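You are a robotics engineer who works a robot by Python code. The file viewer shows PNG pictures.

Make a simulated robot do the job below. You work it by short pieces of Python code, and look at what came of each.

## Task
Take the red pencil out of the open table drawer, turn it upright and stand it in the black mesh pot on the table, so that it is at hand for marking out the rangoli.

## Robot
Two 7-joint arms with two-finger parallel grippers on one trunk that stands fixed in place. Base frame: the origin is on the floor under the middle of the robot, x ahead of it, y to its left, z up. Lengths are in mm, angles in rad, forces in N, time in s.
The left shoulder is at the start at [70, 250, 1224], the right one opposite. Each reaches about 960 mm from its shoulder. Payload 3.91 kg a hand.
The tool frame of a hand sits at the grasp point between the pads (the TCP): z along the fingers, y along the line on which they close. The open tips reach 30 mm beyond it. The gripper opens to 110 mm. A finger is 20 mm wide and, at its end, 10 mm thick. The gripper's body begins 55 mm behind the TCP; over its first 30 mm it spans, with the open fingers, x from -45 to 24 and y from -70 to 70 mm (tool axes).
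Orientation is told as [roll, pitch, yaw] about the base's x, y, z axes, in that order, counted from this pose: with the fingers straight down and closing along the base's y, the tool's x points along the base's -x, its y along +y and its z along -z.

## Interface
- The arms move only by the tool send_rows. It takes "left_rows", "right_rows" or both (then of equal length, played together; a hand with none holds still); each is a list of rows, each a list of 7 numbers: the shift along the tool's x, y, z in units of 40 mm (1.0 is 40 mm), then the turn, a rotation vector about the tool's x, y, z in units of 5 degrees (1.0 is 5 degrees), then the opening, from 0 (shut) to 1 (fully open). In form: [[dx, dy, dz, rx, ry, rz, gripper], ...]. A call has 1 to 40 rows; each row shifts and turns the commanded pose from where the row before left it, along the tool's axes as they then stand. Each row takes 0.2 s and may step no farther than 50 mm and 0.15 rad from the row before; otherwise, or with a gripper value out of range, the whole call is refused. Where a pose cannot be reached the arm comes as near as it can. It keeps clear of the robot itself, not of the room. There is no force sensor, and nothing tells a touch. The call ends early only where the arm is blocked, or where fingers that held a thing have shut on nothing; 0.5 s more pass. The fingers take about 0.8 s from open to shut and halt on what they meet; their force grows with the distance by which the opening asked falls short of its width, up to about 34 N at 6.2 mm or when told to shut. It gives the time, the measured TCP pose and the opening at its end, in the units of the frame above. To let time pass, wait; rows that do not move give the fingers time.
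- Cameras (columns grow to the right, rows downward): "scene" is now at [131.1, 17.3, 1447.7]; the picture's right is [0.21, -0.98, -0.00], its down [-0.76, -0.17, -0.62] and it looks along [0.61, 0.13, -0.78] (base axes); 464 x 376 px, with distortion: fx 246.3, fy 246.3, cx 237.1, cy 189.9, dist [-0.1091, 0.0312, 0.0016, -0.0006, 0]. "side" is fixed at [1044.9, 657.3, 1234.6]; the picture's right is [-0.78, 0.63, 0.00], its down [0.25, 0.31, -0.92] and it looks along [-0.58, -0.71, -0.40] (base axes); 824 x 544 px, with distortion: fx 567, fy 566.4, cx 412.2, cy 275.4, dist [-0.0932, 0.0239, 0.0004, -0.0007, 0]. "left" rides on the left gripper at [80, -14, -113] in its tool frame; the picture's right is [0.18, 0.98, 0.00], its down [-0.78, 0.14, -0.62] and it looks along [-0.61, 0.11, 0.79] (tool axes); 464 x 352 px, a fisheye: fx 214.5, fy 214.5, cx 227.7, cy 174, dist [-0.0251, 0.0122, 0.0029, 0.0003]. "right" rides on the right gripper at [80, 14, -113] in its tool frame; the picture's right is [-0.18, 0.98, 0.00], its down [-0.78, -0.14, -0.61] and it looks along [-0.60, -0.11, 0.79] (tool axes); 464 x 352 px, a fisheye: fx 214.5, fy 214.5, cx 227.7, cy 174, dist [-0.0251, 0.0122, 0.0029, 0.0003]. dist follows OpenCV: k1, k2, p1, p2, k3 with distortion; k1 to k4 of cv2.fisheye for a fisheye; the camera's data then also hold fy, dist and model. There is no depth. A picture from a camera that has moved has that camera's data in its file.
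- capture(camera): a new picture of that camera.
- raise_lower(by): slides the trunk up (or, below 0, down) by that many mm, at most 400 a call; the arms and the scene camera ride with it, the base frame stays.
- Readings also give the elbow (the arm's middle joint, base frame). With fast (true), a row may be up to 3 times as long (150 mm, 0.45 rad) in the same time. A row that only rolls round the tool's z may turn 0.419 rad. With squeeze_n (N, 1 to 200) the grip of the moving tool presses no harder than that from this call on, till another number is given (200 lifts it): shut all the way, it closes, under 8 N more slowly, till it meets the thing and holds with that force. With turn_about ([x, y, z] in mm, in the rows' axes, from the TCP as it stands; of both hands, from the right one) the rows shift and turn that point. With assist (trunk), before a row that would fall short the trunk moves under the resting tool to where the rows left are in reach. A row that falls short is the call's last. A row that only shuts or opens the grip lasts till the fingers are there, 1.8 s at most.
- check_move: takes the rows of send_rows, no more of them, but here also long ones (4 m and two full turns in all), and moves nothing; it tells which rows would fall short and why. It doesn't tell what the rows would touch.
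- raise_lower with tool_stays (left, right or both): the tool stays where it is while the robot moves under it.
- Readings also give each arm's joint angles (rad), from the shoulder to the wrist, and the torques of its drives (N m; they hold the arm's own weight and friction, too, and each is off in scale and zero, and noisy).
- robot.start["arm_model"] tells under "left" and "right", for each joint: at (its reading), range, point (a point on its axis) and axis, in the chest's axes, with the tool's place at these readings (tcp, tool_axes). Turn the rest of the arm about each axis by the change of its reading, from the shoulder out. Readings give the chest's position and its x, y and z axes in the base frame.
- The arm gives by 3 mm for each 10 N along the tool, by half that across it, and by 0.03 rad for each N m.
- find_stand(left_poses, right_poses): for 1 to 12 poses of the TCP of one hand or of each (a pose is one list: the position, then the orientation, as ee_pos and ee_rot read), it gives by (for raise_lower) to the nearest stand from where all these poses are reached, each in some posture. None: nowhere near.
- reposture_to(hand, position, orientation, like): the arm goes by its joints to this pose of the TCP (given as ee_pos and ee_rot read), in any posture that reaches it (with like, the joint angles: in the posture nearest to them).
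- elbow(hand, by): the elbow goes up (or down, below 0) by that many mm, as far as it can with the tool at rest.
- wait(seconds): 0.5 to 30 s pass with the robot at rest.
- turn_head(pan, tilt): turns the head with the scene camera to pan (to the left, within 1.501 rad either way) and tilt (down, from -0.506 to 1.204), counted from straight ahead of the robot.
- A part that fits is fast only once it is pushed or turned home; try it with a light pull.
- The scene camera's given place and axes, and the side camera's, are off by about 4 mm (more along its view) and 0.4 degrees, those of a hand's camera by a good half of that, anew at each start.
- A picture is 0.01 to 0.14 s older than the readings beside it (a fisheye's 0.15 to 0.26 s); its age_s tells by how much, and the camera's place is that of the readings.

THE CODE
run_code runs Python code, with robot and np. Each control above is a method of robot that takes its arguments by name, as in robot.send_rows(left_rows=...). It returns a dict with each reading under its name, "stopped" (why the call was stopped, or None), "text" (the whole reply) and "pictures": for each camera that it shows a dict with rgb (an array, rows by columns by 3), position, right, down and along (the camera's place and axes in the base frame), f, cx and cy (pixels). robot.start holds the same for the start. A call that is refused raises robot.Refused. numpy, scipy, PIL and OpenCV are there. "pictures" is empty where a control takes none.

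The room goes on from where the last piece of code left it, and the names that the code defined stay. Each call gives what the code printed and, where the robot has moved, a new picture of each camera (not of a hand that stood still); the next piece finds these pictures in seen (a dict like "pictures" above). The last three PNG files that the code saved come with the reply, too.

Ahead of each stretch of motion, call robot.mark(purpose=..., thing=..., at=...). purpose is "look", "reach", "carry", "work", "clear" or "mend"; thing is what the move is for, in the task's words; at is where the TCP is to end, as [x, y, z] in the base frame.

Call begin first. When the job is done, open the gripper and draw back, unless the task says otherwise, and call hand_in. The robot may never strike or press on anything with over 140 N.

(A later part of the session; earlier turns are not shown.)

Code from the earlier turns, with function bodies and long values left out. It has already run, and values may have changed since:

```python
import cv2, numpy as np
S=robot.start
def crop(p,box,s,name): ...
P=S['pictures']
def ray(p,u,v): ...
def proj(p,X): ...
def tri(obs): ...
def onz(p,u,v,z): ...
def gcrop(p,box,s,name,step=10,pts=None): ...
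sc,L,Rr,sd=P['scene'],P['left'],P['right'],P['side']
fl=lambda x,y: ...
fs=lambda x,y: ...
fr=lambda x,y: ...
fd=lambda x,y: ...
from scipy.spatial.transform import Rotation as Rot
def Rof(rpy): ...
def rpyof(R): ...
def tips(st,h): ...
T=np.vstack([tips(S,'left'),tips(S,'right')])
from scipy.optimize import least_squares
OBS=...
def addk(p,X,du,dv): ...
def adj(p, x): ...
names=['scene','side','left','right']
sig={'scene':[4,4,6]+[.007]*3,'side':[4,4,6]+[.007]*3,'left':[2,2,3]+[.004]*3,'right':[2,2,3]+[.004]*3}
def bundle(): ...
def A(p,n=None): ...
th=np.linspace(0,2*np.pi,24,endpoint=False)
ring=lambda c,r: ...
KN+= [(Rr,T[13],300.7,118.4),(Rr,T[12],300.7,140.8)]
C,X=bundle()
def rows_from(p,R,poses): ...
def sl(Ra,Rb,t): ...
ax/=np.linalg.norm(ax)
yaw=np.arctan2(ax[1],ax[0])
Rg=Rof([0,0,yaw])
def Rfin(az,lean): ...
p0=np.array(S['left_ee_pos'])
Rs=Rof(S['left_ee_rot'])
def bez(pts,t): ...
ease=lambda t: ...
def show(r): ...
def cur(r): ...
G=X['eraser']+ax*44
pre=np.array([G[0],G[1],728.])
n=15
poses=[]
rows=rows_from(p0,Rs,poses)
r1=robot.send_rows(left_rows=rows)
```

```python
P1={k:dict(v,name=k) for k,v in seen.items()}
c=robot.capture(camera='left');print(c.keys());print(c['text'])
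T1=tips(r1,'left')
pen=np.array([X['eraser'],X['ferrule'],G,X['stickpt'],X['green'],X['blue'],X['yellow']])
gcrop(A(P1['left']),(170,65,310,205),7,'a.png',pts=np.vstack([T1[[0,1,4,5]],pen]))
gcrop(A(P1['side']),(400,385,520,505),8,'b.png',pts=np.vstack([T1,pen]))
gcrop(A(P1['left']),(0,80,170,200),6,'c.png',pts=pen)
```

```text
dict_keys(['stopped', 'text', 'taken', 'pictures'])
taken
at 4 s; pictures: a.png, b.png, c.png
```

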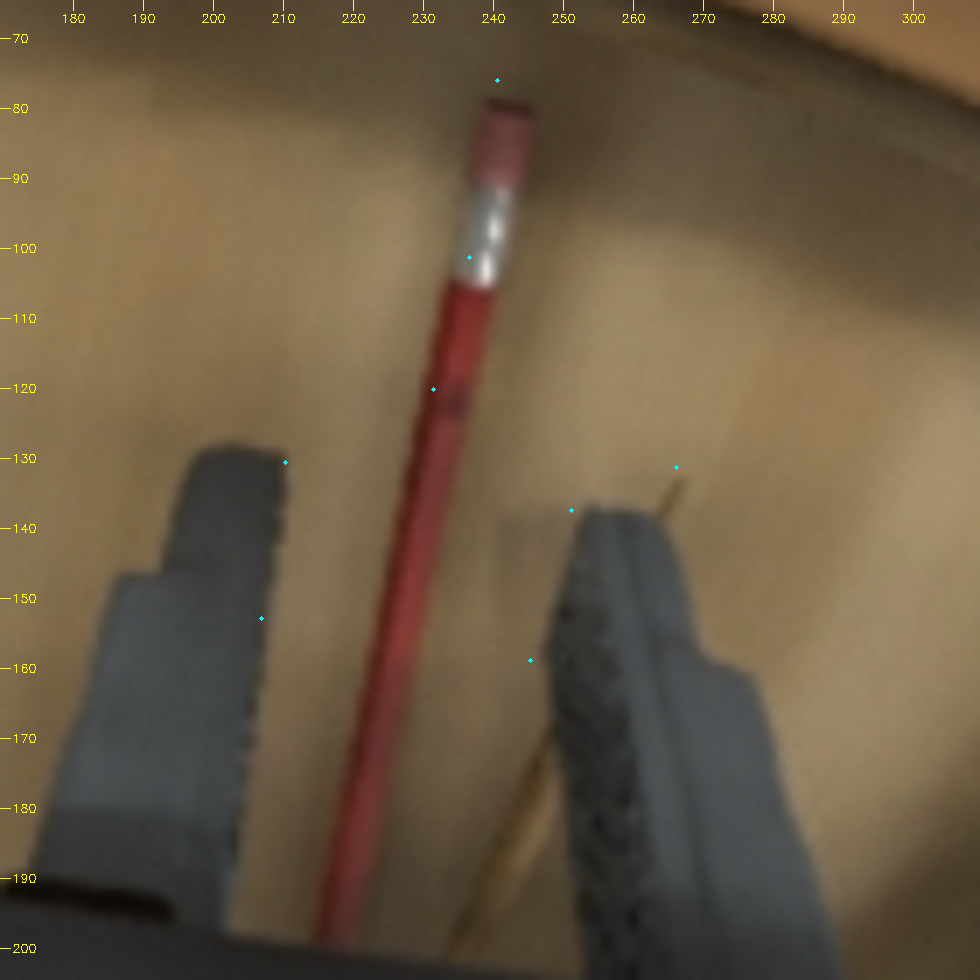

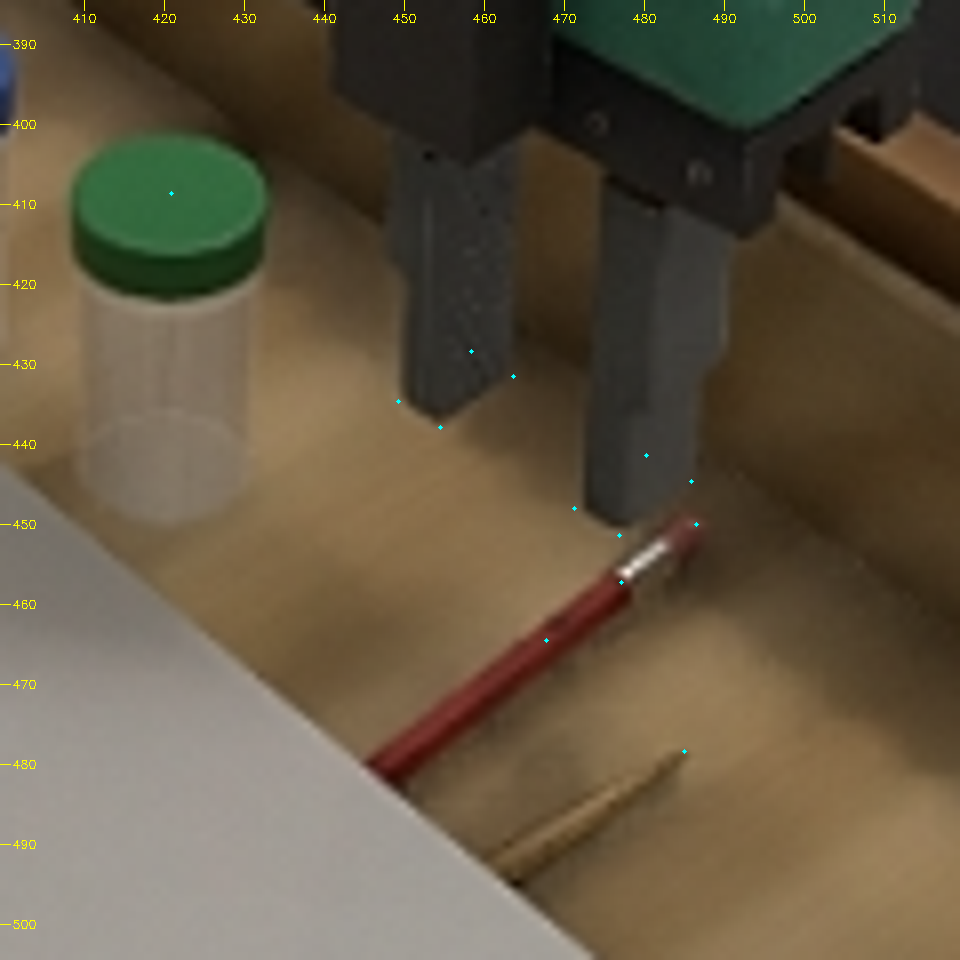

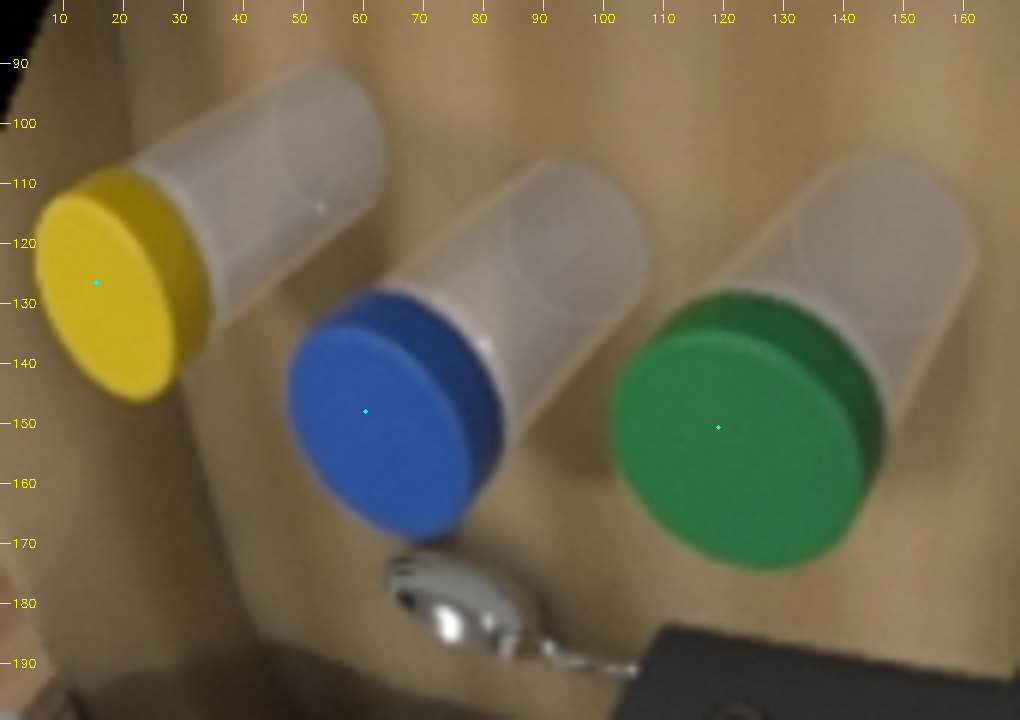

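```python
L1,sd1=P1['left'],P1['side']
a=lambda x,y:(L1,170+x/7-.5,65+y/7-.5)
cc=lambda x,y:(L1,x/6-.5,80+y/6-.5)
b=lambda x,y:(sd1,400+x/8-.5,385+y/8-.5)
OBS['eraser'].append(a(509,107));OBS['ferrule'].append(a(473,280));OBS['stickpt'].append(a(683,478))
OBS['green'].append(cc(738,447));OBS['blue'].append(cc(381,430));OBS['yellow'].append(cc(105,298))
OBS['greenbot']=[cc(887,241),b(165,465)]
KN+=[(L1,T1[1],*a(287,455)[1:]),(L1,T1[5],*a(584,503)[1:]),(L1,T1[4],*a(545,650)[1:]),
     (sd1,T1[0],*b(441,421)[1:]),(sd1,T1[1],*b(514,371)[1:]),(sd1,T1[4],*b(582,507)[1:]),(sd1,T1[6],*b(622,531)[1:])]
C,X=bundle()
p1,R1=cur(r1)
for k in('eraser','ferrule','stickpt','greenbot'):
    print(k,tri([(A(p),u,v) for p,u,v in OBS[k] if p is L1 or p['name']=='side']))
for z in(655,657,659):
    e=onz(A(L1),*a(509,107)[1:],z);f=onz(A(L1),*a(332,940)[1:],z);print(e,f,np.arctan2(*(f-e)[[1,0]]), 'dia',np.linalg.norm(onz(A(L1),*a(403,500)[1:],z)-onz(A(L1),*a(446,509)[1:],z)))
print(R1.T@(L1['position']-p1),Rs.T@(L['position']-p0), R1.T@L1['along'],Rs.T@L['along'])
```

```text
scene [-4.1451  3.5871  0.4829 -0.0005 -0.0035  0.0002]
side [ 1.6151  1.2051  0.9069  0.0027 -0.0025 -0.0027]
left [-2.569  -1.0452 -2.0744 -0.0101 -0.0021 -0.003 ]
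right [-3.2553  2.2618  3.8257 -0.0035  0.0032  0.0054]
ferrule [560.9 211.5 657.9] [0.6 0.6 0.9]
eraser [537.4 208.6 656.6] [0.5 0.5 1. ]
tip [709.9 227.8 659.4] [1.9 1.2 2.6]
stickpt [581.1 249.1 656.2] [0.6 0.6 0.9]
stickend [720.3 247.6 658.9] [3.  1.5 5.5]
green [600.2 129.4 716.3] [0.6 0.6 0.9]
blue [612.1  67.3 716.9] [0.6 0.7 0.8]
yellow [600.2   5.  717.1] [0.7 0.8 0.8]
pottop [795.2  61.7 853.4] [0.8 1.1 0.9]
potbot [795.9  62.1 763.6] [0.8 1.1 1. ]
panelL [494.8 376.  734.8] [1.1 0.8 1.3]
corner [ 698.4 -149.4  756. ] [1.3 1.4 1.3]
redlid [861.4 415.2 825.1] [2.7 1.6 2.8]
greenbot [600.9 129.5 652.6] [0.7 0.7 1. ]
rms 0.6478293490441404
eraser (array([537.4, 208.8, 656.5]), [0.1, 0.1])
ferrule (array([560.6, 211.9, 658. ]), [0.7, 0.7])
stickpt (array([580.8, 249.4, 656.1]), [0.3, 0.3])
greenbot (array([600.9, 129.4, 652.6]), [0.3, 0.3])
[537.8 208.9 655. ] [684.9 225.3 655. ] 0.11103027196611048 dia 6.307138812488601
[537.4 208.7 657. ] [682.9 224.8 657. ] 0.1102045959784929 dia 6.212889826803642
[537.  208.4 659. ] [681.  224.4 659. ] 0.11065722117389565 dia 6.107372593840986
[  81.70579944  -13.04234803 -111.88994368] [  80.32641977  -13.10666704 -113.13289338] [-0.60547087  0.11004917  0.78823419] [-0.6052976  0.1076069  0.7887031]
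at 4 s; pictures: none, as the robot has not moved
```

```python
yaw=0.1106;ax=np.array([np.cos(yaw),np.sin(yaw),0]);Rg=Rof([0,0,yaw])
G=np.array([537.4,208.7,656.6])+ax*42
tg=np.array([G[0],G[1],683.9])
poses=[]
for t,s in((.2,.4),(.55,.85),(.85,1),(1,1)):
    q=p1+(tg-p1)*[s,s,t];poses.append((q,sl(R1,Rg,s*.5),.28))
robot.mark(purpose='reach',thing='red pencil',at=tg.tolist())
r2=robot.send_rows(left_rows=rows_from(p1,R1,poses));show(r2);print(tg)
P2={k:dict(robot.capture(camera=k)['pictures'][k],name=k) for k in('left','side')}
T2=tips(r2,'left');pen=np.array([X['eraser'],X['ferrule'],G,X['stickpt']])
gcrop(A(P2['left']),(170,65,310,205),7,'a.png',pts=np.vstack([T2[[0,1,4,5]],pen]))
gcrop(A(P2['side']),(420,420,510,505),10,'b.png',pts=np.vstack([T2,pen]))
```

```text
stopped None
time_s 5.1
left_ee_pos [578.0, 214.2, 684.3]
left_ee_rot [-0.003, 0.004, 0.114]
left_width 31.0
left_joint angles [0.859, 0.606, -1.396, 1.405, -2.115, 1.244, -2.189]
left_joint torques [17.78, 6.66, 7.98, 4.13, 0.11, -0.12, -0.06]
left_elbow [330.6, 461.7, 1006.8]
chest position [5.6, 0.6, 1223.3]
[579.14338219 213.3357355  683.9       ]
at 5 s; pictures: scene, left, side, a.png, b.png
```

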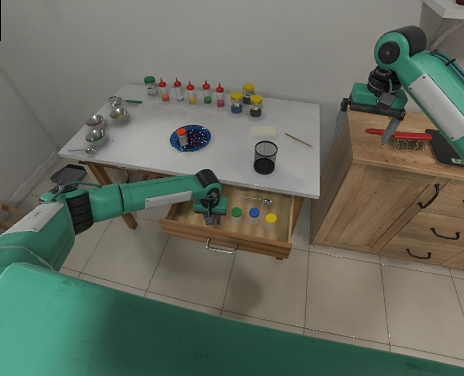

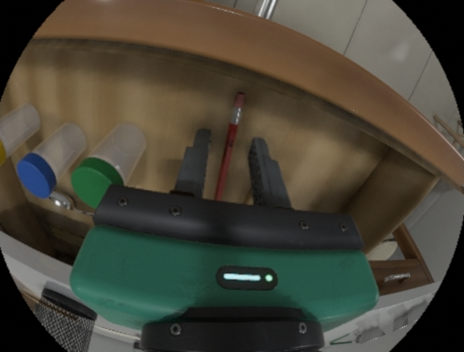

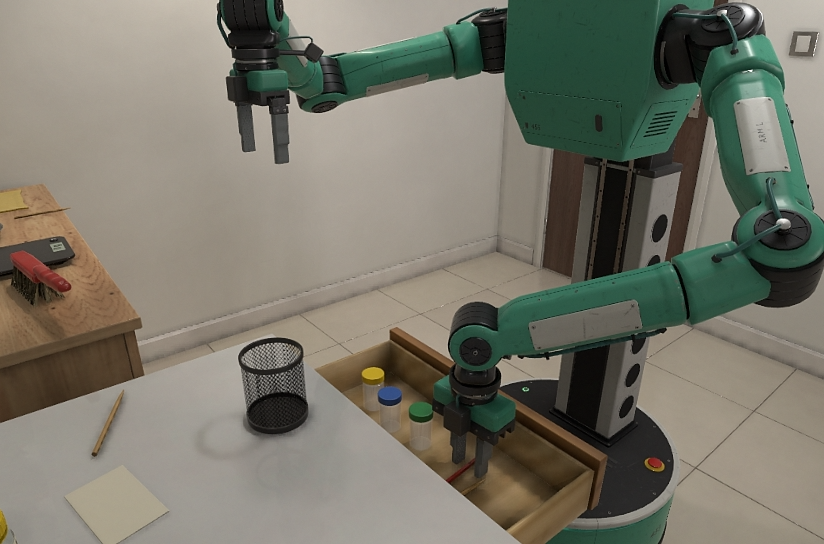

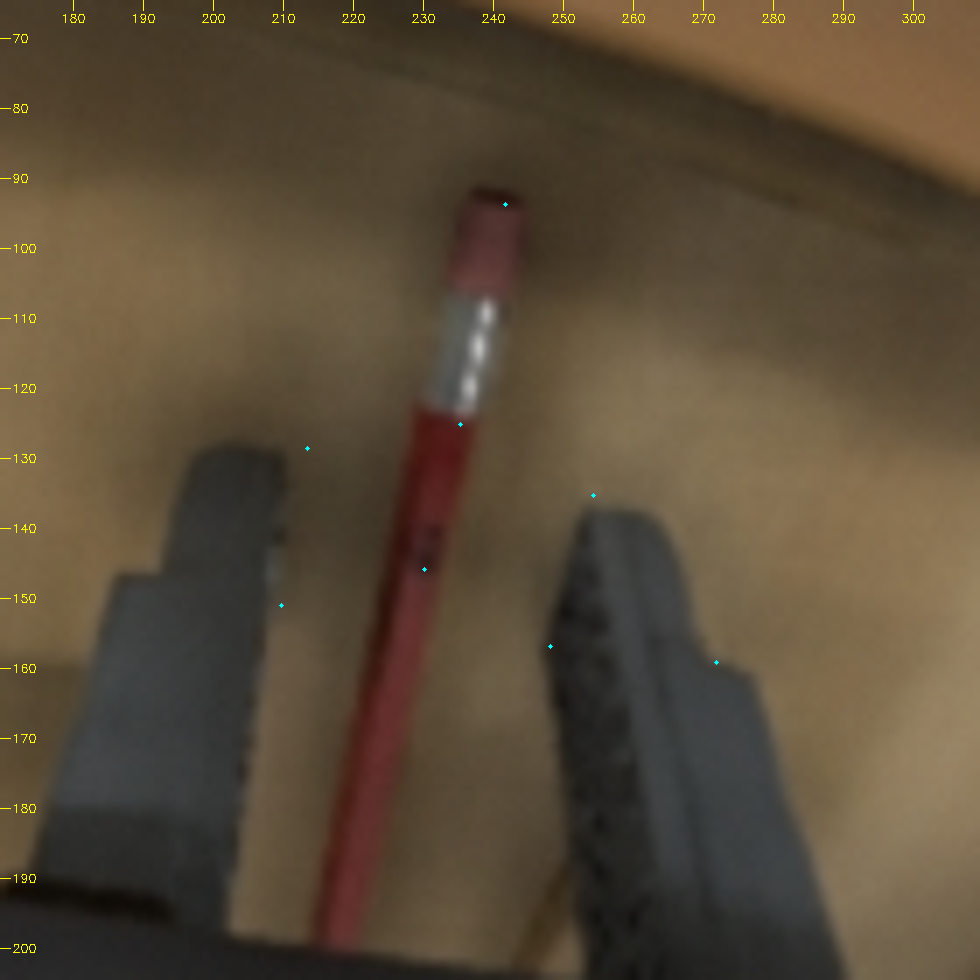

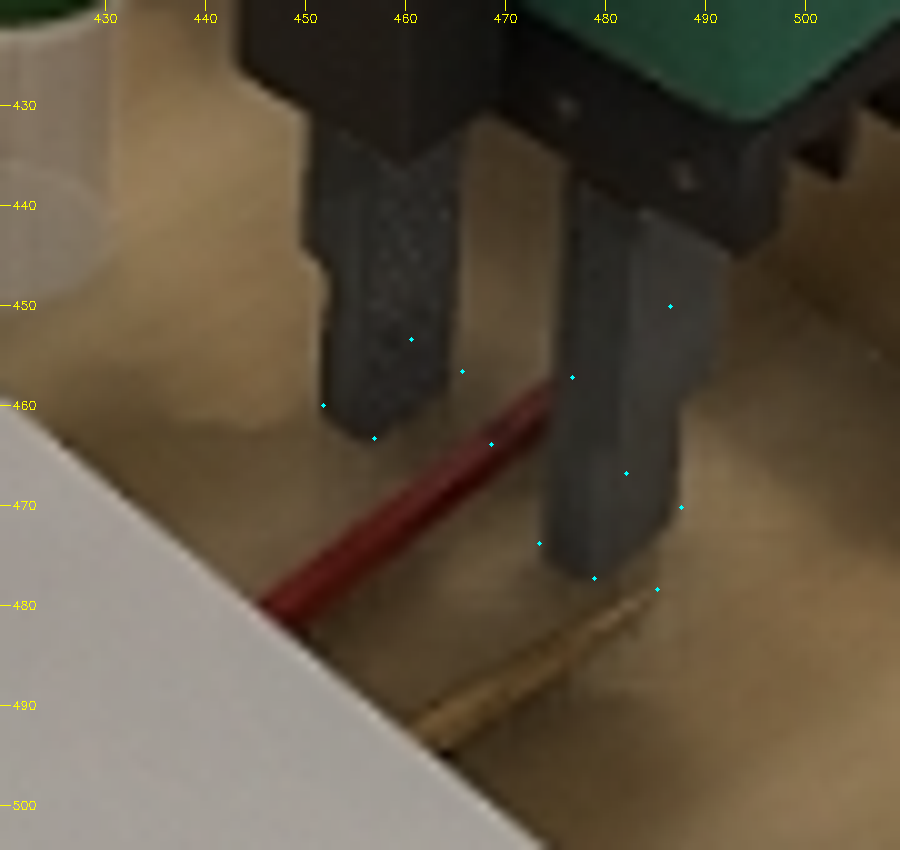

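```python
r3=robot.send_rows(left_rows=[[0,0,0,0,0,0,0]],squeeze_n=22);show(r3)
P3={k:dict(robot.capture(camera=k)['pictures'][k],name=k) for k in('left','side')}
gcrop(A(P3['left']),(170,65,310,205),7,'a.png')
gcrop(A(P3['side']),(420,420,510,505),10,'b.png',pts=pen)
```

```text
stopped None
time_s 6.5
left_ee_pos [578.3, 214.0, 684.3]
left_ee_rot [-0.001, -0.005, 0.115]
left_width 6.4
left_joint angles [0.859, 0.606, -1.396, 1.408, -2.122, 1.241, -2.183]
left_joint torques [16.92, 4.52, 6.91, 3.88, 0.06, -0.2, -0.04]
left_elbow [328.6, 461.6, 1002.1]
chest position [5.5, 0.7, 1223.3]
at 7 s; pictures: scene, left, side, a.png, b.png
```

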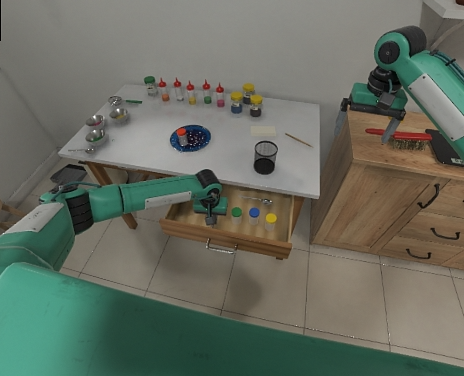

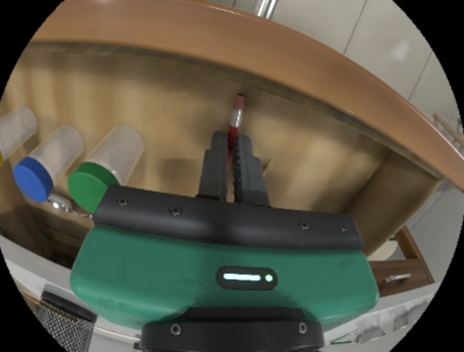

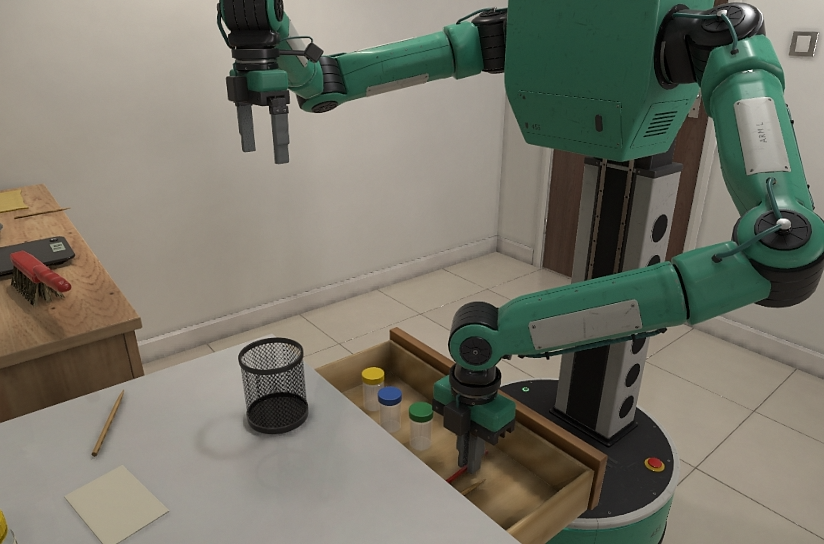

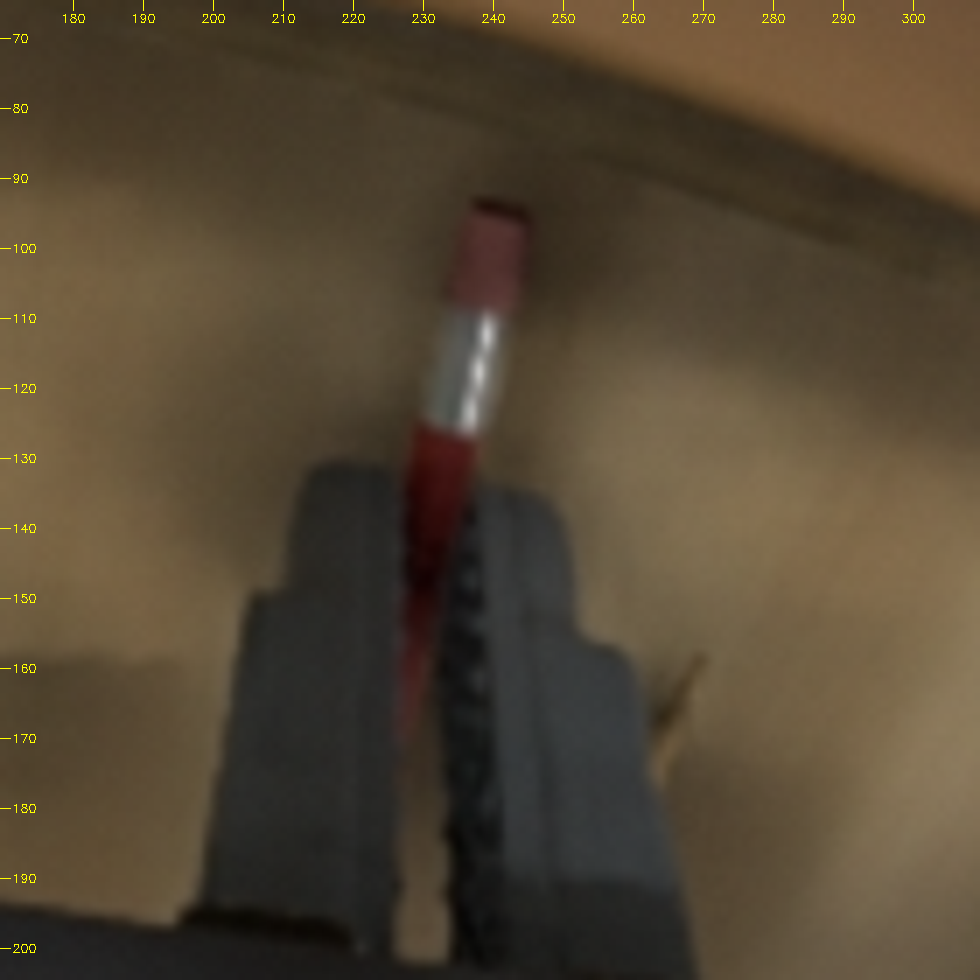

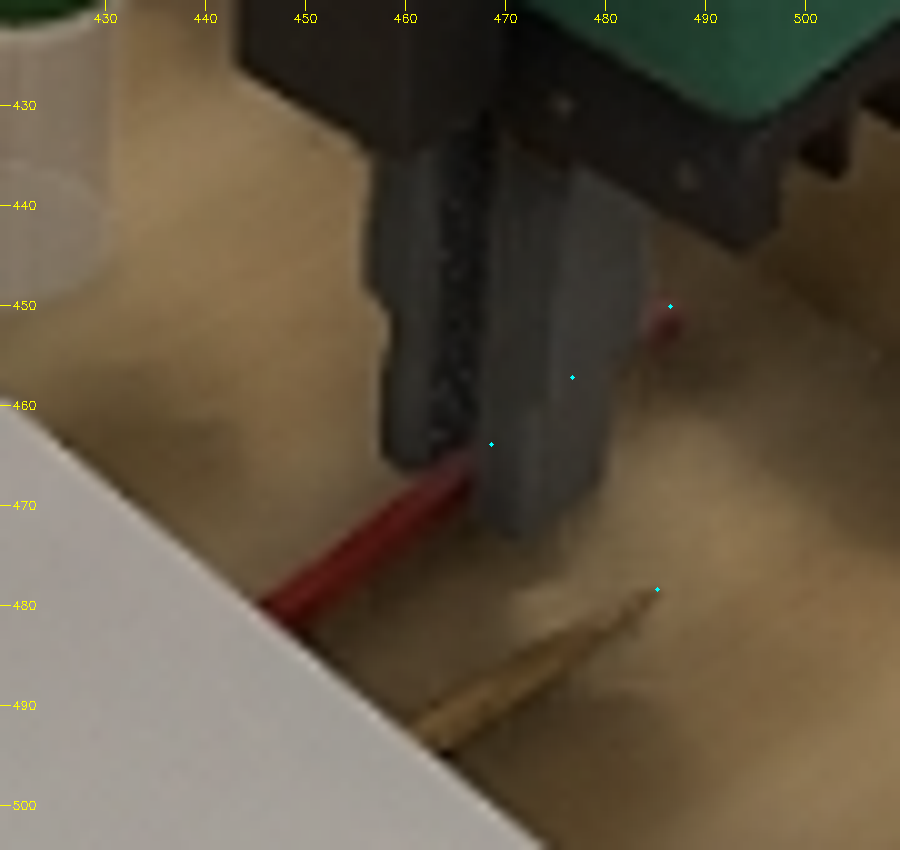

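```python
print('table edge',onz(A(sd),445,480,756),onz(A(sd),479.5,509.5,756),onz(A(L),*fl(710,672)[1:],756),onz(A(L),*fl(710,660)[1:],735))
print('panel inner top',onz(A(sd),*fd(900,313)[1:],735),'inner wall top',onz(A(sd),*fd(900,347)[1:],720),'floor/wall',onz(A(sd),*fd(850,425)[1:],653), onz(A(L1),243,72,653))
boxes={'tabletop':([696,-150,730],[1400,900,757]),'panel':([493,-72,630],[514,378,736]),'frontwall':([513,-60,640],[523,366,725]),
'leftwall':([513,354,640],[720,368,725]),'green':([581,110,652],[620,149,718]),'stick':([580,244,652],[721,253,660]),'pot':([753,20,756],[838,104,857]),'redjar':([840,395,756],[882,436,826])}
def dist(pts,bx):
    lo,hi=map(np.array,bx);return np.linalg.norm(np.maximum(0,np.maximum(lo-pts,pts-hi)),axis=1).min()
pen_t=np.array([[x,0,27.5] for x in np.linspace(42,-132,40)])
grid=lambda xs,ys,zs:np.array([[x,y,z] for x in xs for y in ys for z in zs],float)
hand_t=np.vstack([grid([-45,-10,24],np.linspace(-70,70,9),[-55,-85,-110]),grid([-10,10],[-17,17],np.linspace(-55,30,8)),grid([65,105],[-35,5],[-95,-140])])
p3,R3=cur(r3);R3=Rof([-0.002,0,0.113])
g0=p3+R3@[0,0,27.5]
pot=np.array([795.5,62.,0]);AZ=np.radians(-58)
gend=pot+[0,0,856+28+132]
def path(t):
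    s=ease(t)*.75+.25*t*(2-t)
    g=bez([g0,g0+[-5,0,170],[560,215,960],[690,130,1050],gend],s)
    u=np.clip((s-.012)/.93,0,1)
    pit=np.pi/2*(1-(1-u)**2.6);yw=0.113+(AZ+np.pi-0.113)*(1-(1-u)**1.5)
    R=Rof([0,pit,yw]);return g-R@[0,0,27.5],R
# resample by a joint measure of shift and turn
ts=np.linspace(0,1,600);PP=[path(t) for t in ts]
d=[0]+[max(np.linalg.norm(b_[0]-a_[0])/34,Rot.from_matrix(a_[1].T@b_[1]).magnitude()/.125) for a_,b_ in zip(PP,PP[1:])]
cs=np.cumsum(d);n=int(np.ceil(cs[-1]))+3
w=np.ones(n);w[:3]=[.25,.5,.8];w[-3:]=[.8,.5,.25];kn=np.cumsum(w)/w.sum()*cs[-1]
poses=[path(np.interp(k,cs,ts))+(0,) for k in kn]
for q,Q,_ in poses:
    pp=q+pen_t@Q.T;hh=q+hand_t@Q.T
    dp={k:dist(pp,v) for k,v in boxes.items()};dh={k:dist(hh,v) for k,v in boxes.items()}
    kp=sorted(dp,key=dp.get)[:2];kh=min(dh,key=dh.get)
    print(q.round(),'er',pp[0].round(),'tip',pp[-1].round(),[(k,round(dp[k])) for k in kp],kh,round(dh[kh]))
rows=rows_from(p3,R3,poses)
print(len(rows),max(np.linalg.norm(r[:3])*40 for r in rows),max(np.linalg.norm(r[3:6])*np.radians(5) for r in rows))
qe,Qe,_=poses[-1]
print(robot.check_move(left_rows=rows_from(p3,R3,poses+[(qe-[0,0,126],Qe,0),(qe-[0,0,100]-Qe[:,2]*120,Qe,0)]))['text'])
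```

```text
table edge [699.1 292.1 756. ] [699.9 349.6 756. ] [695.7 252.6 756. ] [699.8 247.5 735. ]
panel inner top [515.3 245.7 735. ] inner wall top [519.1 250.9 720. ] floor/wall [517.  223.2 653. ] [531.1 207.6 653. ]
[578. 214. 692.] er [536. 209. 665.] tip [709. 229. 665.] [('frontwall', 13), ('stick', 16)] stick 12
[579. 214. 700.] er [536. 208. 675.] tip [708. 234. 666.] [('stick', 12), ('frontwall', 13)] stick 15
[581. 215. 712.] er [537. 205. 690.] tip [706. 241. 668.] [('stick', 9), ('frontwall', 14)] stick 24
[583. 216. 727.] er [538. 202. 709.] tip [701. 250. 671.] [('stick', 11), ('frontwall', 15)] stick 37
[585. 217. 742.] er [539. 200. 729.] tip [694. 258. 675.] [('stick', 15), ('frontwall', 17)] frontwall 38
[586. 218. 757.] er [541. 197. 749.] tip [686. 265. 679.] [('stick', 22), ('frontwall', 30)] frontwall 38
[588. 220. 772.] er [544. 195. 768.] tip [677. 270. 684.] [('stick', 30), ('panel', 44)] frontwall 44
[589. 221. 787.] er [547. 193. 788.] tip [667. 274. 690.] [('stick', 37), ('tabletop', 49)] tabletop 52
[590. 223. 802.] er [551. 191. 808.] tip [656. 276. 698.] [('stick', 44), ('tabletop', 51)] tabletop 60
[591. 224. 818.] er [556. 190. 827.] tip [646. 276. 706.] [('stick', 52), ('tabletop', 56)] tabletop 69
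[592. 225. 833.] er [561. 189. 847.] tip [636. 274. 716.] [('stick', 59), ('tabletop', 62)] tabletop 78
[594. 225. 849.] er [566. 188. 867.] tip [627. 270. 726.] [('stick', 68), ('tabletop', 69)] tabletop 88
[596. 225. 865.] er [572. 186. 887.] tip [619. 264. 738.] [('tabletop', 77), ('stick', 79)] tabletop 99
[598. 224. 881.] er [579. 185. 906.] tip [613. 256. 751.] [('tabletop', 83), ('stick', 91)] tabletop 109
[601. 222. 898.] er [587. 183. 926.] tip [610. 246. 766.] [('tabletop', 87), ('frontwall', 96)] tabletop 121
[605. 219. 915.] er [595. 180. 946.] tip [609. 234. 781.] [('tabletop', 90), ('frontwall', 103)] tabletop 133
[611. 214. 932.] er [605. 177. 965.] tip [612. 221. 797.] [('tabletop', 93), ('green', 107)] tabletop 145
[619. 207. 949.] er [617. 172. 985.] tip [619. 205. 814.] [('tabletop', 96), ('green', 111)] tabletop 158
[629. 198. 966.] er [ 631.  165. 1004.] tip [630. 189. 831.] [('tabletop', 100), ('green', 120)] pot 156
[643. 186. 983.] er [ 649.  155. 1022.] tip [646. 170. 849.] [('tabletop', 104), ('pot', 125)] pot 154
[662. 170. 999.] er [ 671.  142. 1039.] tip [668. 150. 865.] [('pot', 97), ('tabletop', 112)] pot 152
[ 686.  152. 1012.] er [ 697.  125. 1053.] tip [696. 129. 879.] [('pot', 66), ('tabletop', 122)] pot 152
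[ 712.  132. 1020.] er [ 725.  108. 1062.] tip [724. 109. 888.] [('pot', 42), ('tabletop', 131)] pot 153
[ 739.  113. 1022.] er [ 753.   90. 1064.] tip [753.  90. 890.] [('pot', 33), ('tabletop', 133)] pot 140
[ 760.   99. 1021.] er [ 775.   75. 1063.] tip [775.  75. 889.] [('pot', 32), ('tabletop', 132)] pot 128
[ 774.   90. 1018.] er [ 789.   66. 1060.] tip [789.  66. 886.] [('pot', 29), ('tabletop', 129)] pot 120
[ 781.   85. 1016.] er [ 796.   62. 1058.] tip [796.  62. 884.] [('pot', 27), ('tabletop', 127)] pot 117
27 33.043652240168235 0.12160141470952378
every row is in reach
at 7 s; pictures: scene, side
```

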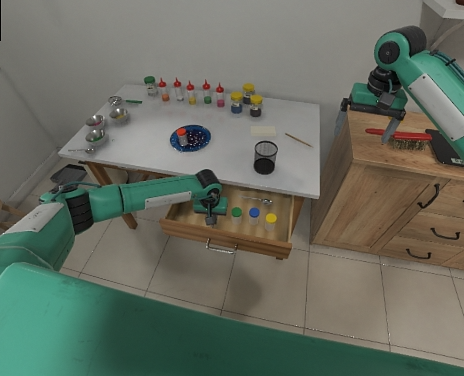

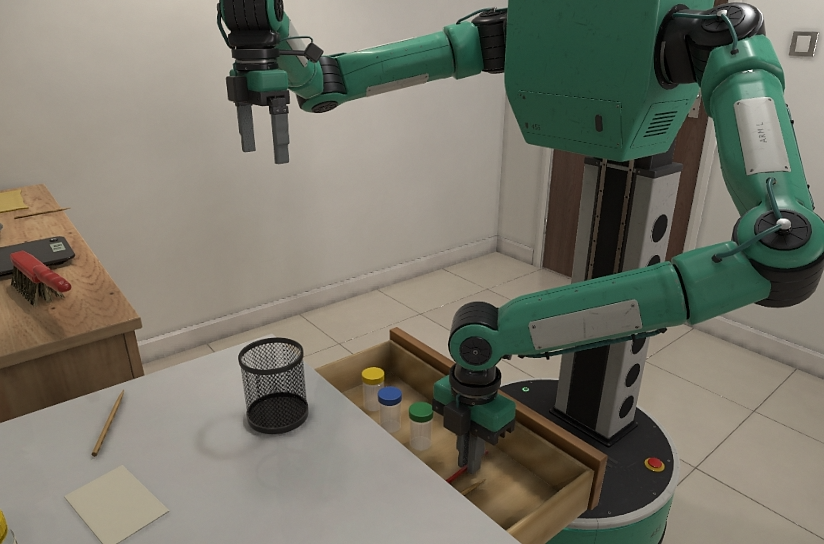

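```python
def path(t):
    s=ease(t)*.75+.25*t*(2-t)
    g=bez([g0,g0+[-3,0,170],[560,215,960],[690,130,1050],gend],s)
    u=np.clip((s-.025)/.92,0,1)
    pit=np.pi/2*(1-(1-u)**2.5);yw=0.113+(AZ+np.pi-0.113)*(1-(1-u)**1.5)
    R=Rof([0,pit,yw]);return g-R@[0,0,27.5],R
PP=[path(t) for t in ts]
d=[0]+[max(np.linalg.norm(b_[0]-a_[0])/34,Rot.from_matrix(a_[1].T@b_[1]).magnitude()/.125) for a_,b_ in zip(PP,PP[1:])]
cs=np.cumsum(d);n=int(np.ceil(cs[-1]))+3
w=np.ones(n);w[:3]=[.22,.45,.75];w[-3:]=[.8,.5,.25];kn=np.cumsum(w)/w.sum()*cs[-1]
poses=[path(np.interp(k,cs,ts))+(0,) for k in kn]
cl={k:round(min(dist(q+np.vstack([pen_t,hand_t])@Q.T,v) for q,Q,_ in poses)) for k,v in boxes.items()};print(cl)
rows=rows_from(p3,R3,poses)
assert min(cl.values())>=10 and cl['tabletop']>25 and 'every row' in robot.check_move(left_rows=rows)['text']
robot.mark(purpose='carry',thing='red pencil',at=(poses[-1][0]-[0,0,124]).tolist())
r4=robot.send_rows(left_rows=rows);show(r4);print(poses[-1][0],rpyof(poses[-1][1]))
P4={k:dict(robot.capture(camera=k)['pictures'][k],name=k) for k in('left','side','scene')}
p4,R4=cur(r4);print(R4.round(3))
pp=p4+pen_t[[0,-1]]@R4.T
gcrop(A(P4['side']),(200,160,360,440),4,'a.png',pts=pp,step=20)
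gcrop(A(P4['scene']),(230,85,300,185),10,'b.png',pts=pp)
```

```text
{'tabletop': 41, 'panel': 22, 'frontwall': 13, 'leftwall': 69, 'green': 29, 'stick': 12, 'pot': 27, 'redjar': 174}
stopped None
time_s 12.3
left_ee_pos [781.5, 86.6, 1015.3]
left_ee_rot [1.608, 1.567, -2.549]
left_width 6.4
left_joint angles [0.801, 0.44, -0.735, 1.288, -1.025, 0.543, -1.292]
left_joint torques [20.71, 5.35, 7.6, 7.47, 0.38, -0.3, -0.18]
left_elbow [348.8, 408.0, 977.2]
chest position [6.1, 0.5, 1223.3]
solution.py:74: UserWarning: Gimbal lock detected. Setting third angle to zero since it is not possible to uniquely determine all angles.
[ 780.92722023   85.32132264 1016.        ] [-2.12930169  1.57079633  0.        ]
[[ 0.003 -0.85   0.527]
 [ 0.002 -0.527 -0.85 ]
 [ 1.     0.004  0.   ]]
at 12 s; pictures: scene, left, side, a.png, b.png
```

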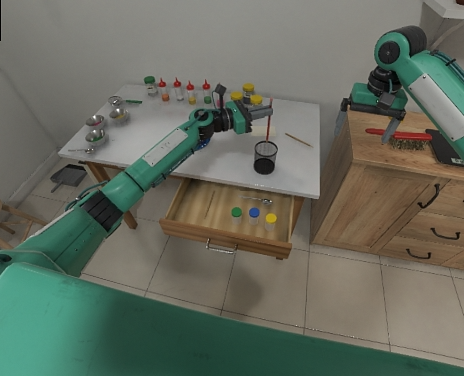

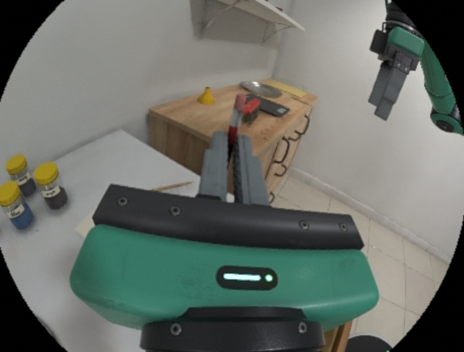

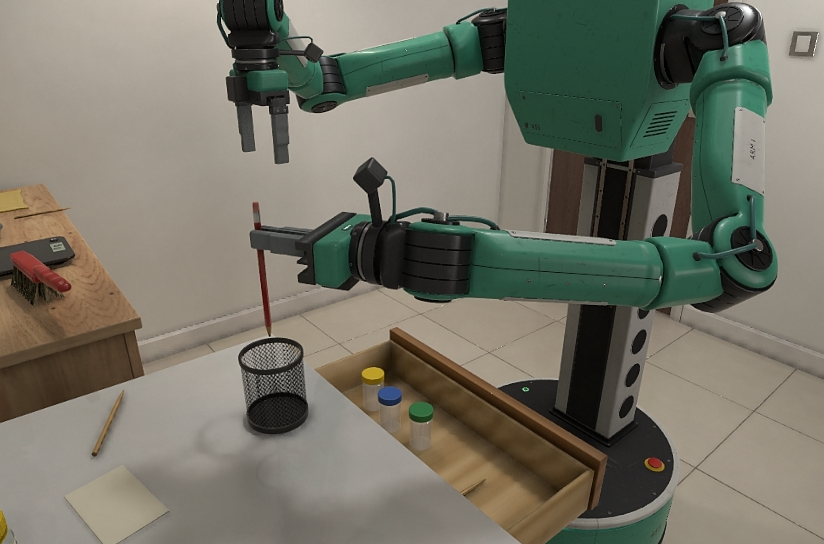

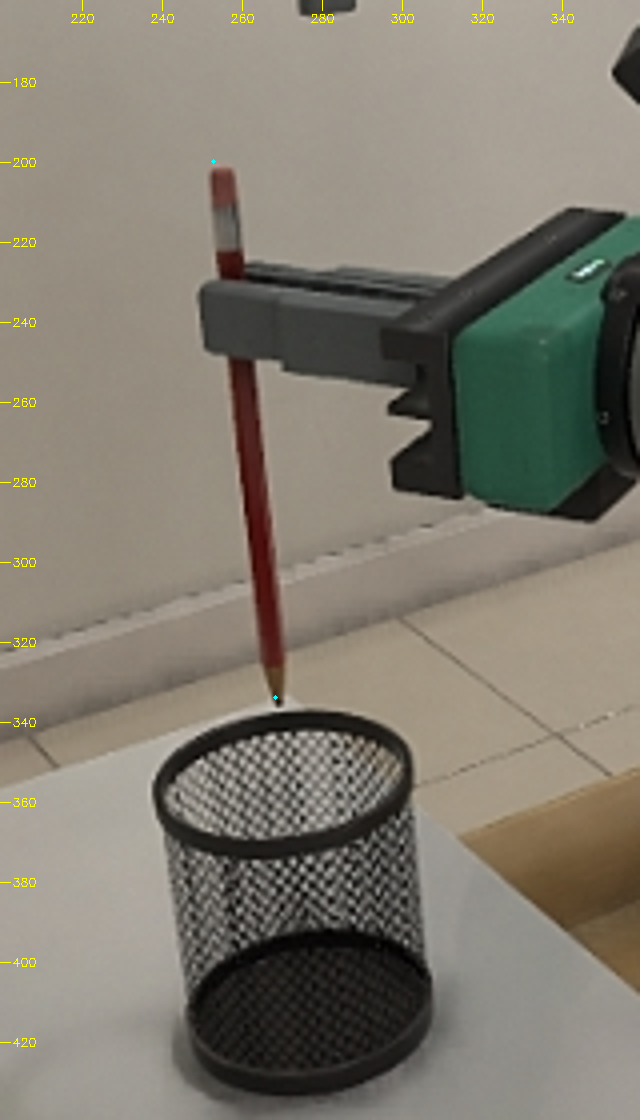

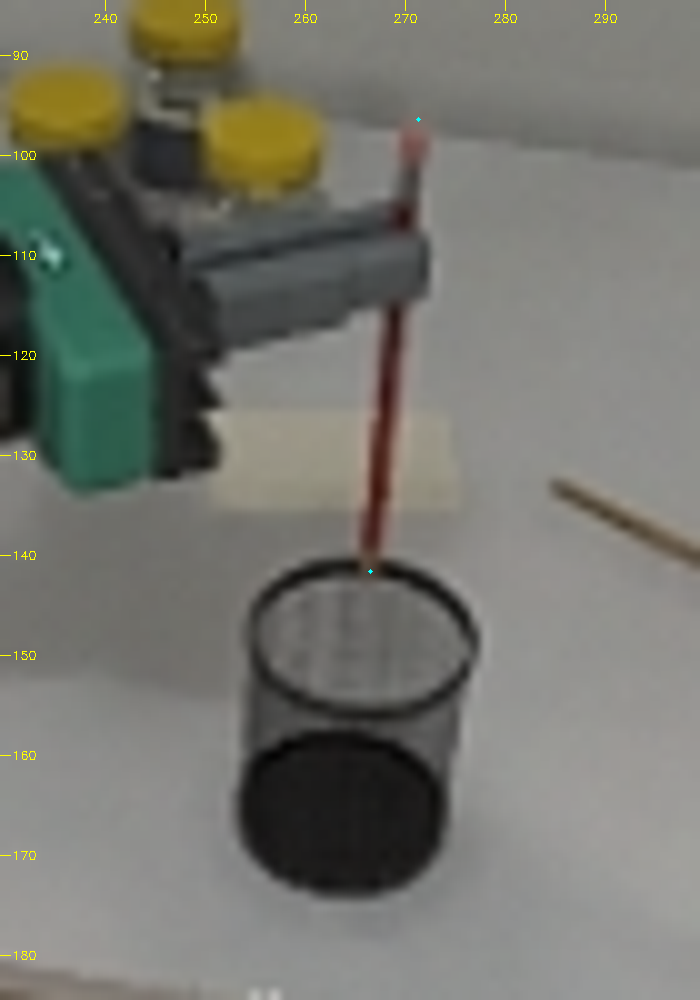

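```python
s4,c4=A(P4['side']),A(P4['scene'])
tip4,e=tri([(s4,269.1,336.2),(c4,266.3,142.8)]);er4,e2=tri([(s4,255,202),(c4,271,97.6)]);print(tip4,e,er4,e2,np.linalg.norm(er4-tip4))
print(R4.T@(tip4-p4),R4.T@(er4-p4))
th=np.linspace(0,2*np.pi,720)
for r in(39,40,41):
  for z in(757,760,763,766,850,856):
    uv=proj(s4,ring([795.7,62,z],r));print(r,z,uv.min(0).round(1),uv.max(0).round(1))
th=np.linspace(0,2*np.pi,24,endpoint=False)
q=dict(s4);q['rgb']=(255*(s4['rgb']/255)**.55).astype('uint8')
gcrop(q,(235,380,320,445),12,'a.png',pts=ring([795.7,62,760],41),step=5)
gcrop(q,(230,320,315,385),12,'b.png',pts=ring([795.7,62,856],38),step=5)
print('note corners',tri([(s4,122.5,465),(A(sc),*fs(755,96)[1:])]),tri([(s4,169,510.5),(A(sc),*fs(608,96)[1:])]),tri([(s4,64.5,496),(A(sc),*fs(750,36)[1:])]))
```

```text
[794.5  63.  879.2] [0.5, 0.5] [ 794.2   63.9 1054.4] [0.0, 0.0] 175.2025684743235
[-136.10812085    0.88128414   26.88815312] [39.09158021  1.32630273 25.98998418]
39 757 [248.4 398.1] [307.  433.8]
39 760 [248.1 396.3] [306.8 432. ]
39 763 [247.9 394.6] [306.6 430.1]
39 766 [247.6 392.8] [306.4 428.3]
39 850 [239.5 341. ] [301.3 373.2]
39 856 [238.9 337.1] [301. 369.]
40 757 [247.7 397.7] [307.7 434.3]
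40 760 [247.4 395.9] [307.5 432.5]
40 763 [247.1 394.2] [307.3 430.6]
40 766 [246.8 392.4] [307.2 428.8]
40 850 [238.7 340.6] [302.1 373.6]
40 856 [238.1 336.7] [301.8 369.4]
41 757 [246.9 397.2] [308.4 434.9]
41 760 [246.6 395.5] [308.3 433. ]
41 763 [246.3 393.7] [308.1 431.1]
41 766 [246.1 392. ] [307.9 429.3]
41 850 [237.9 340.2] [302.9 374.1]
41 856 [237.3 336.4] [302.5 369.9]
note corners (array([991.6,  40.6, 760. ]), [0.6, 0.6]) (array([969.1, 145.3, 759.1]), [0.3, 0.3]) (array([1059.6,   53. ,  760.6]), [0.7, 0.7])
at 12 s; pictures: a.png, b.png
```

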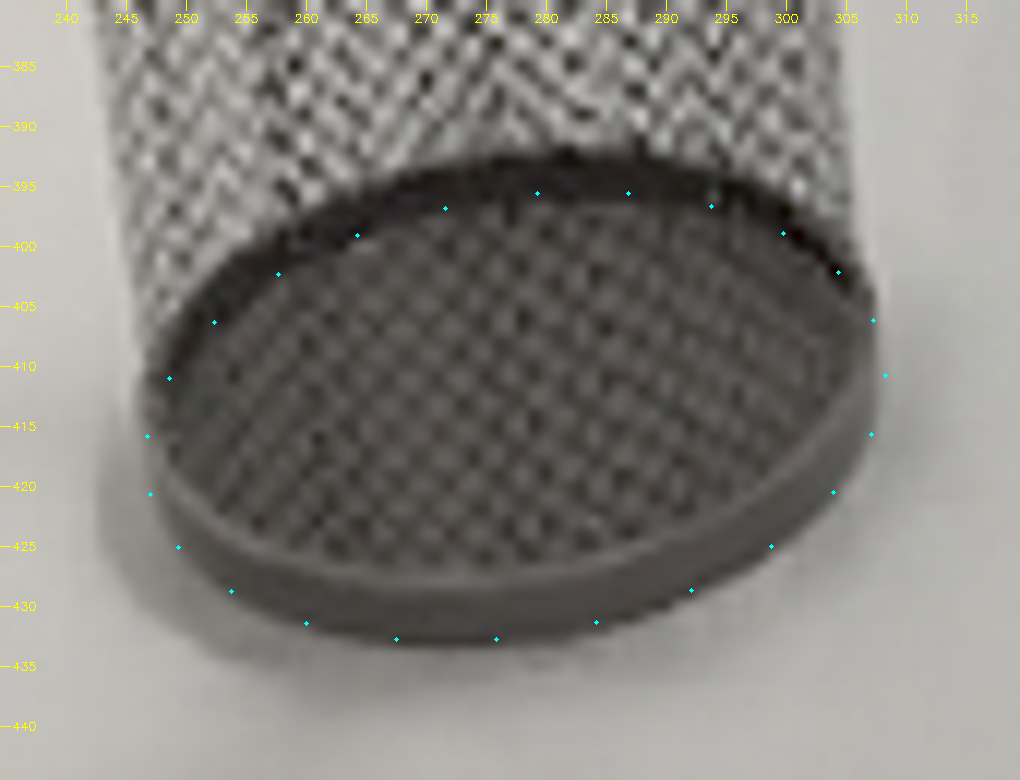

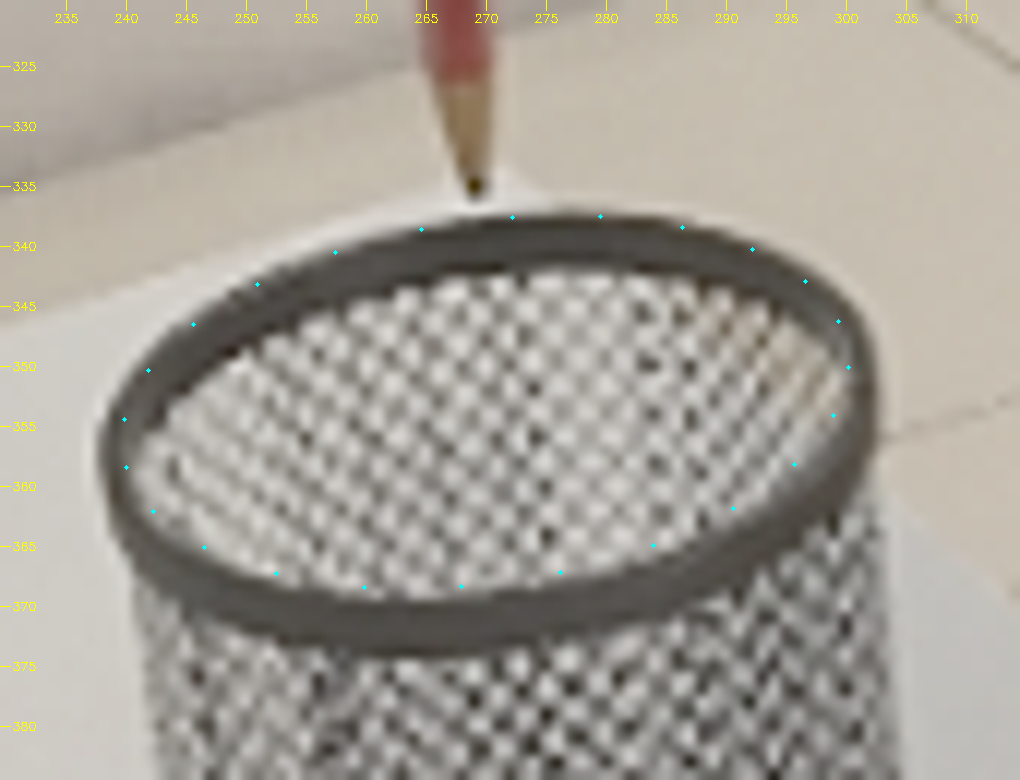

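```python
tip_t=R4.T@(tip4-p4)
tipe=np.array([795.7,62.,764.3]);lean=np.radians(16.5)
n=10;poses=[]
for i in range(1,n+1):
    s=ease(i/n);u=np.clip((s-.4)/.6,0,1)
    Q=R4@Rot.from_rotvec([0,-lean*u**1.3,0]).as_matrix()
    poses.append((tip4+(tipe-tip4)*s-Q@tip_t,Q,0))
qe,Qe,_=poses[-1];print(qe,Qe.round(2))
rim=ring([795.7,62,856],41)
hh=qe+np.vstack([hand_t,grid([-45],np.linspace(-20,20,9),[-55])])@Qe.T;print('lowest',hh[:,2].min(),'rim gap',np.linalg.norm(hh[:,None]-rim[None],axis=2).min())
rows=rows_from(p4,R4,poses)
assert Qe[2,2]<0 and 'every row' in robot.check_move(left_rows=rows)['text']
robot.mark(purpose='carry',thing='red pencil',at=qe.tolist())
r5=robot.send_rows(left_rows=rows);show(r5)
P5={k:dict(robot.capture(camera=k)['pictures'][k],name=k) for k in('left','side','scene')}
p5,R5=cur(r5);print(p5+R5@tip_t)
q=A(P5['side']);q['rgb']=(255*(q['rgb']/255)**.65).astype('uint8')
gcrop(q,(200,280,340,440),6,'a.png',pts=[p5+R5@tip_t])
gcrop(A(P5['scene']),(230,110,300,185),10,'b.png',pts=[p5+R5@tip_t])
```

```text
[803.67295382  51.81697792 902.43727979] [[ 0.15 -0.85  0.5 ]
 [-0.24 -0.53 -0.82]
 [ 0.96  0.   -0.28]]
lowest 874.6366245718094 rim gap 22.217703284265337
stopped None
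time_s 14.8
left_ee_pos [803.9, 53.3, 901.2]
left_ee_rot [0.002, 1.284, 2.131]
left_width 6.4
left_joint angles [0.885, 0.353, -0.941, 1.045, -1.175, 0.546, -1.203]
left_joint torques [21.54, 2.32, 7.45, 6.25, 0.36, -0.48, -0.15]
left_elbow [370.5, 372.9, 993.5]
chest position [6.1, 0.4, 1223.3]
[796.3520576   63.57395785 763.04557786]
at 15 s; pictures: scene, left, side, a.png, b.png
```

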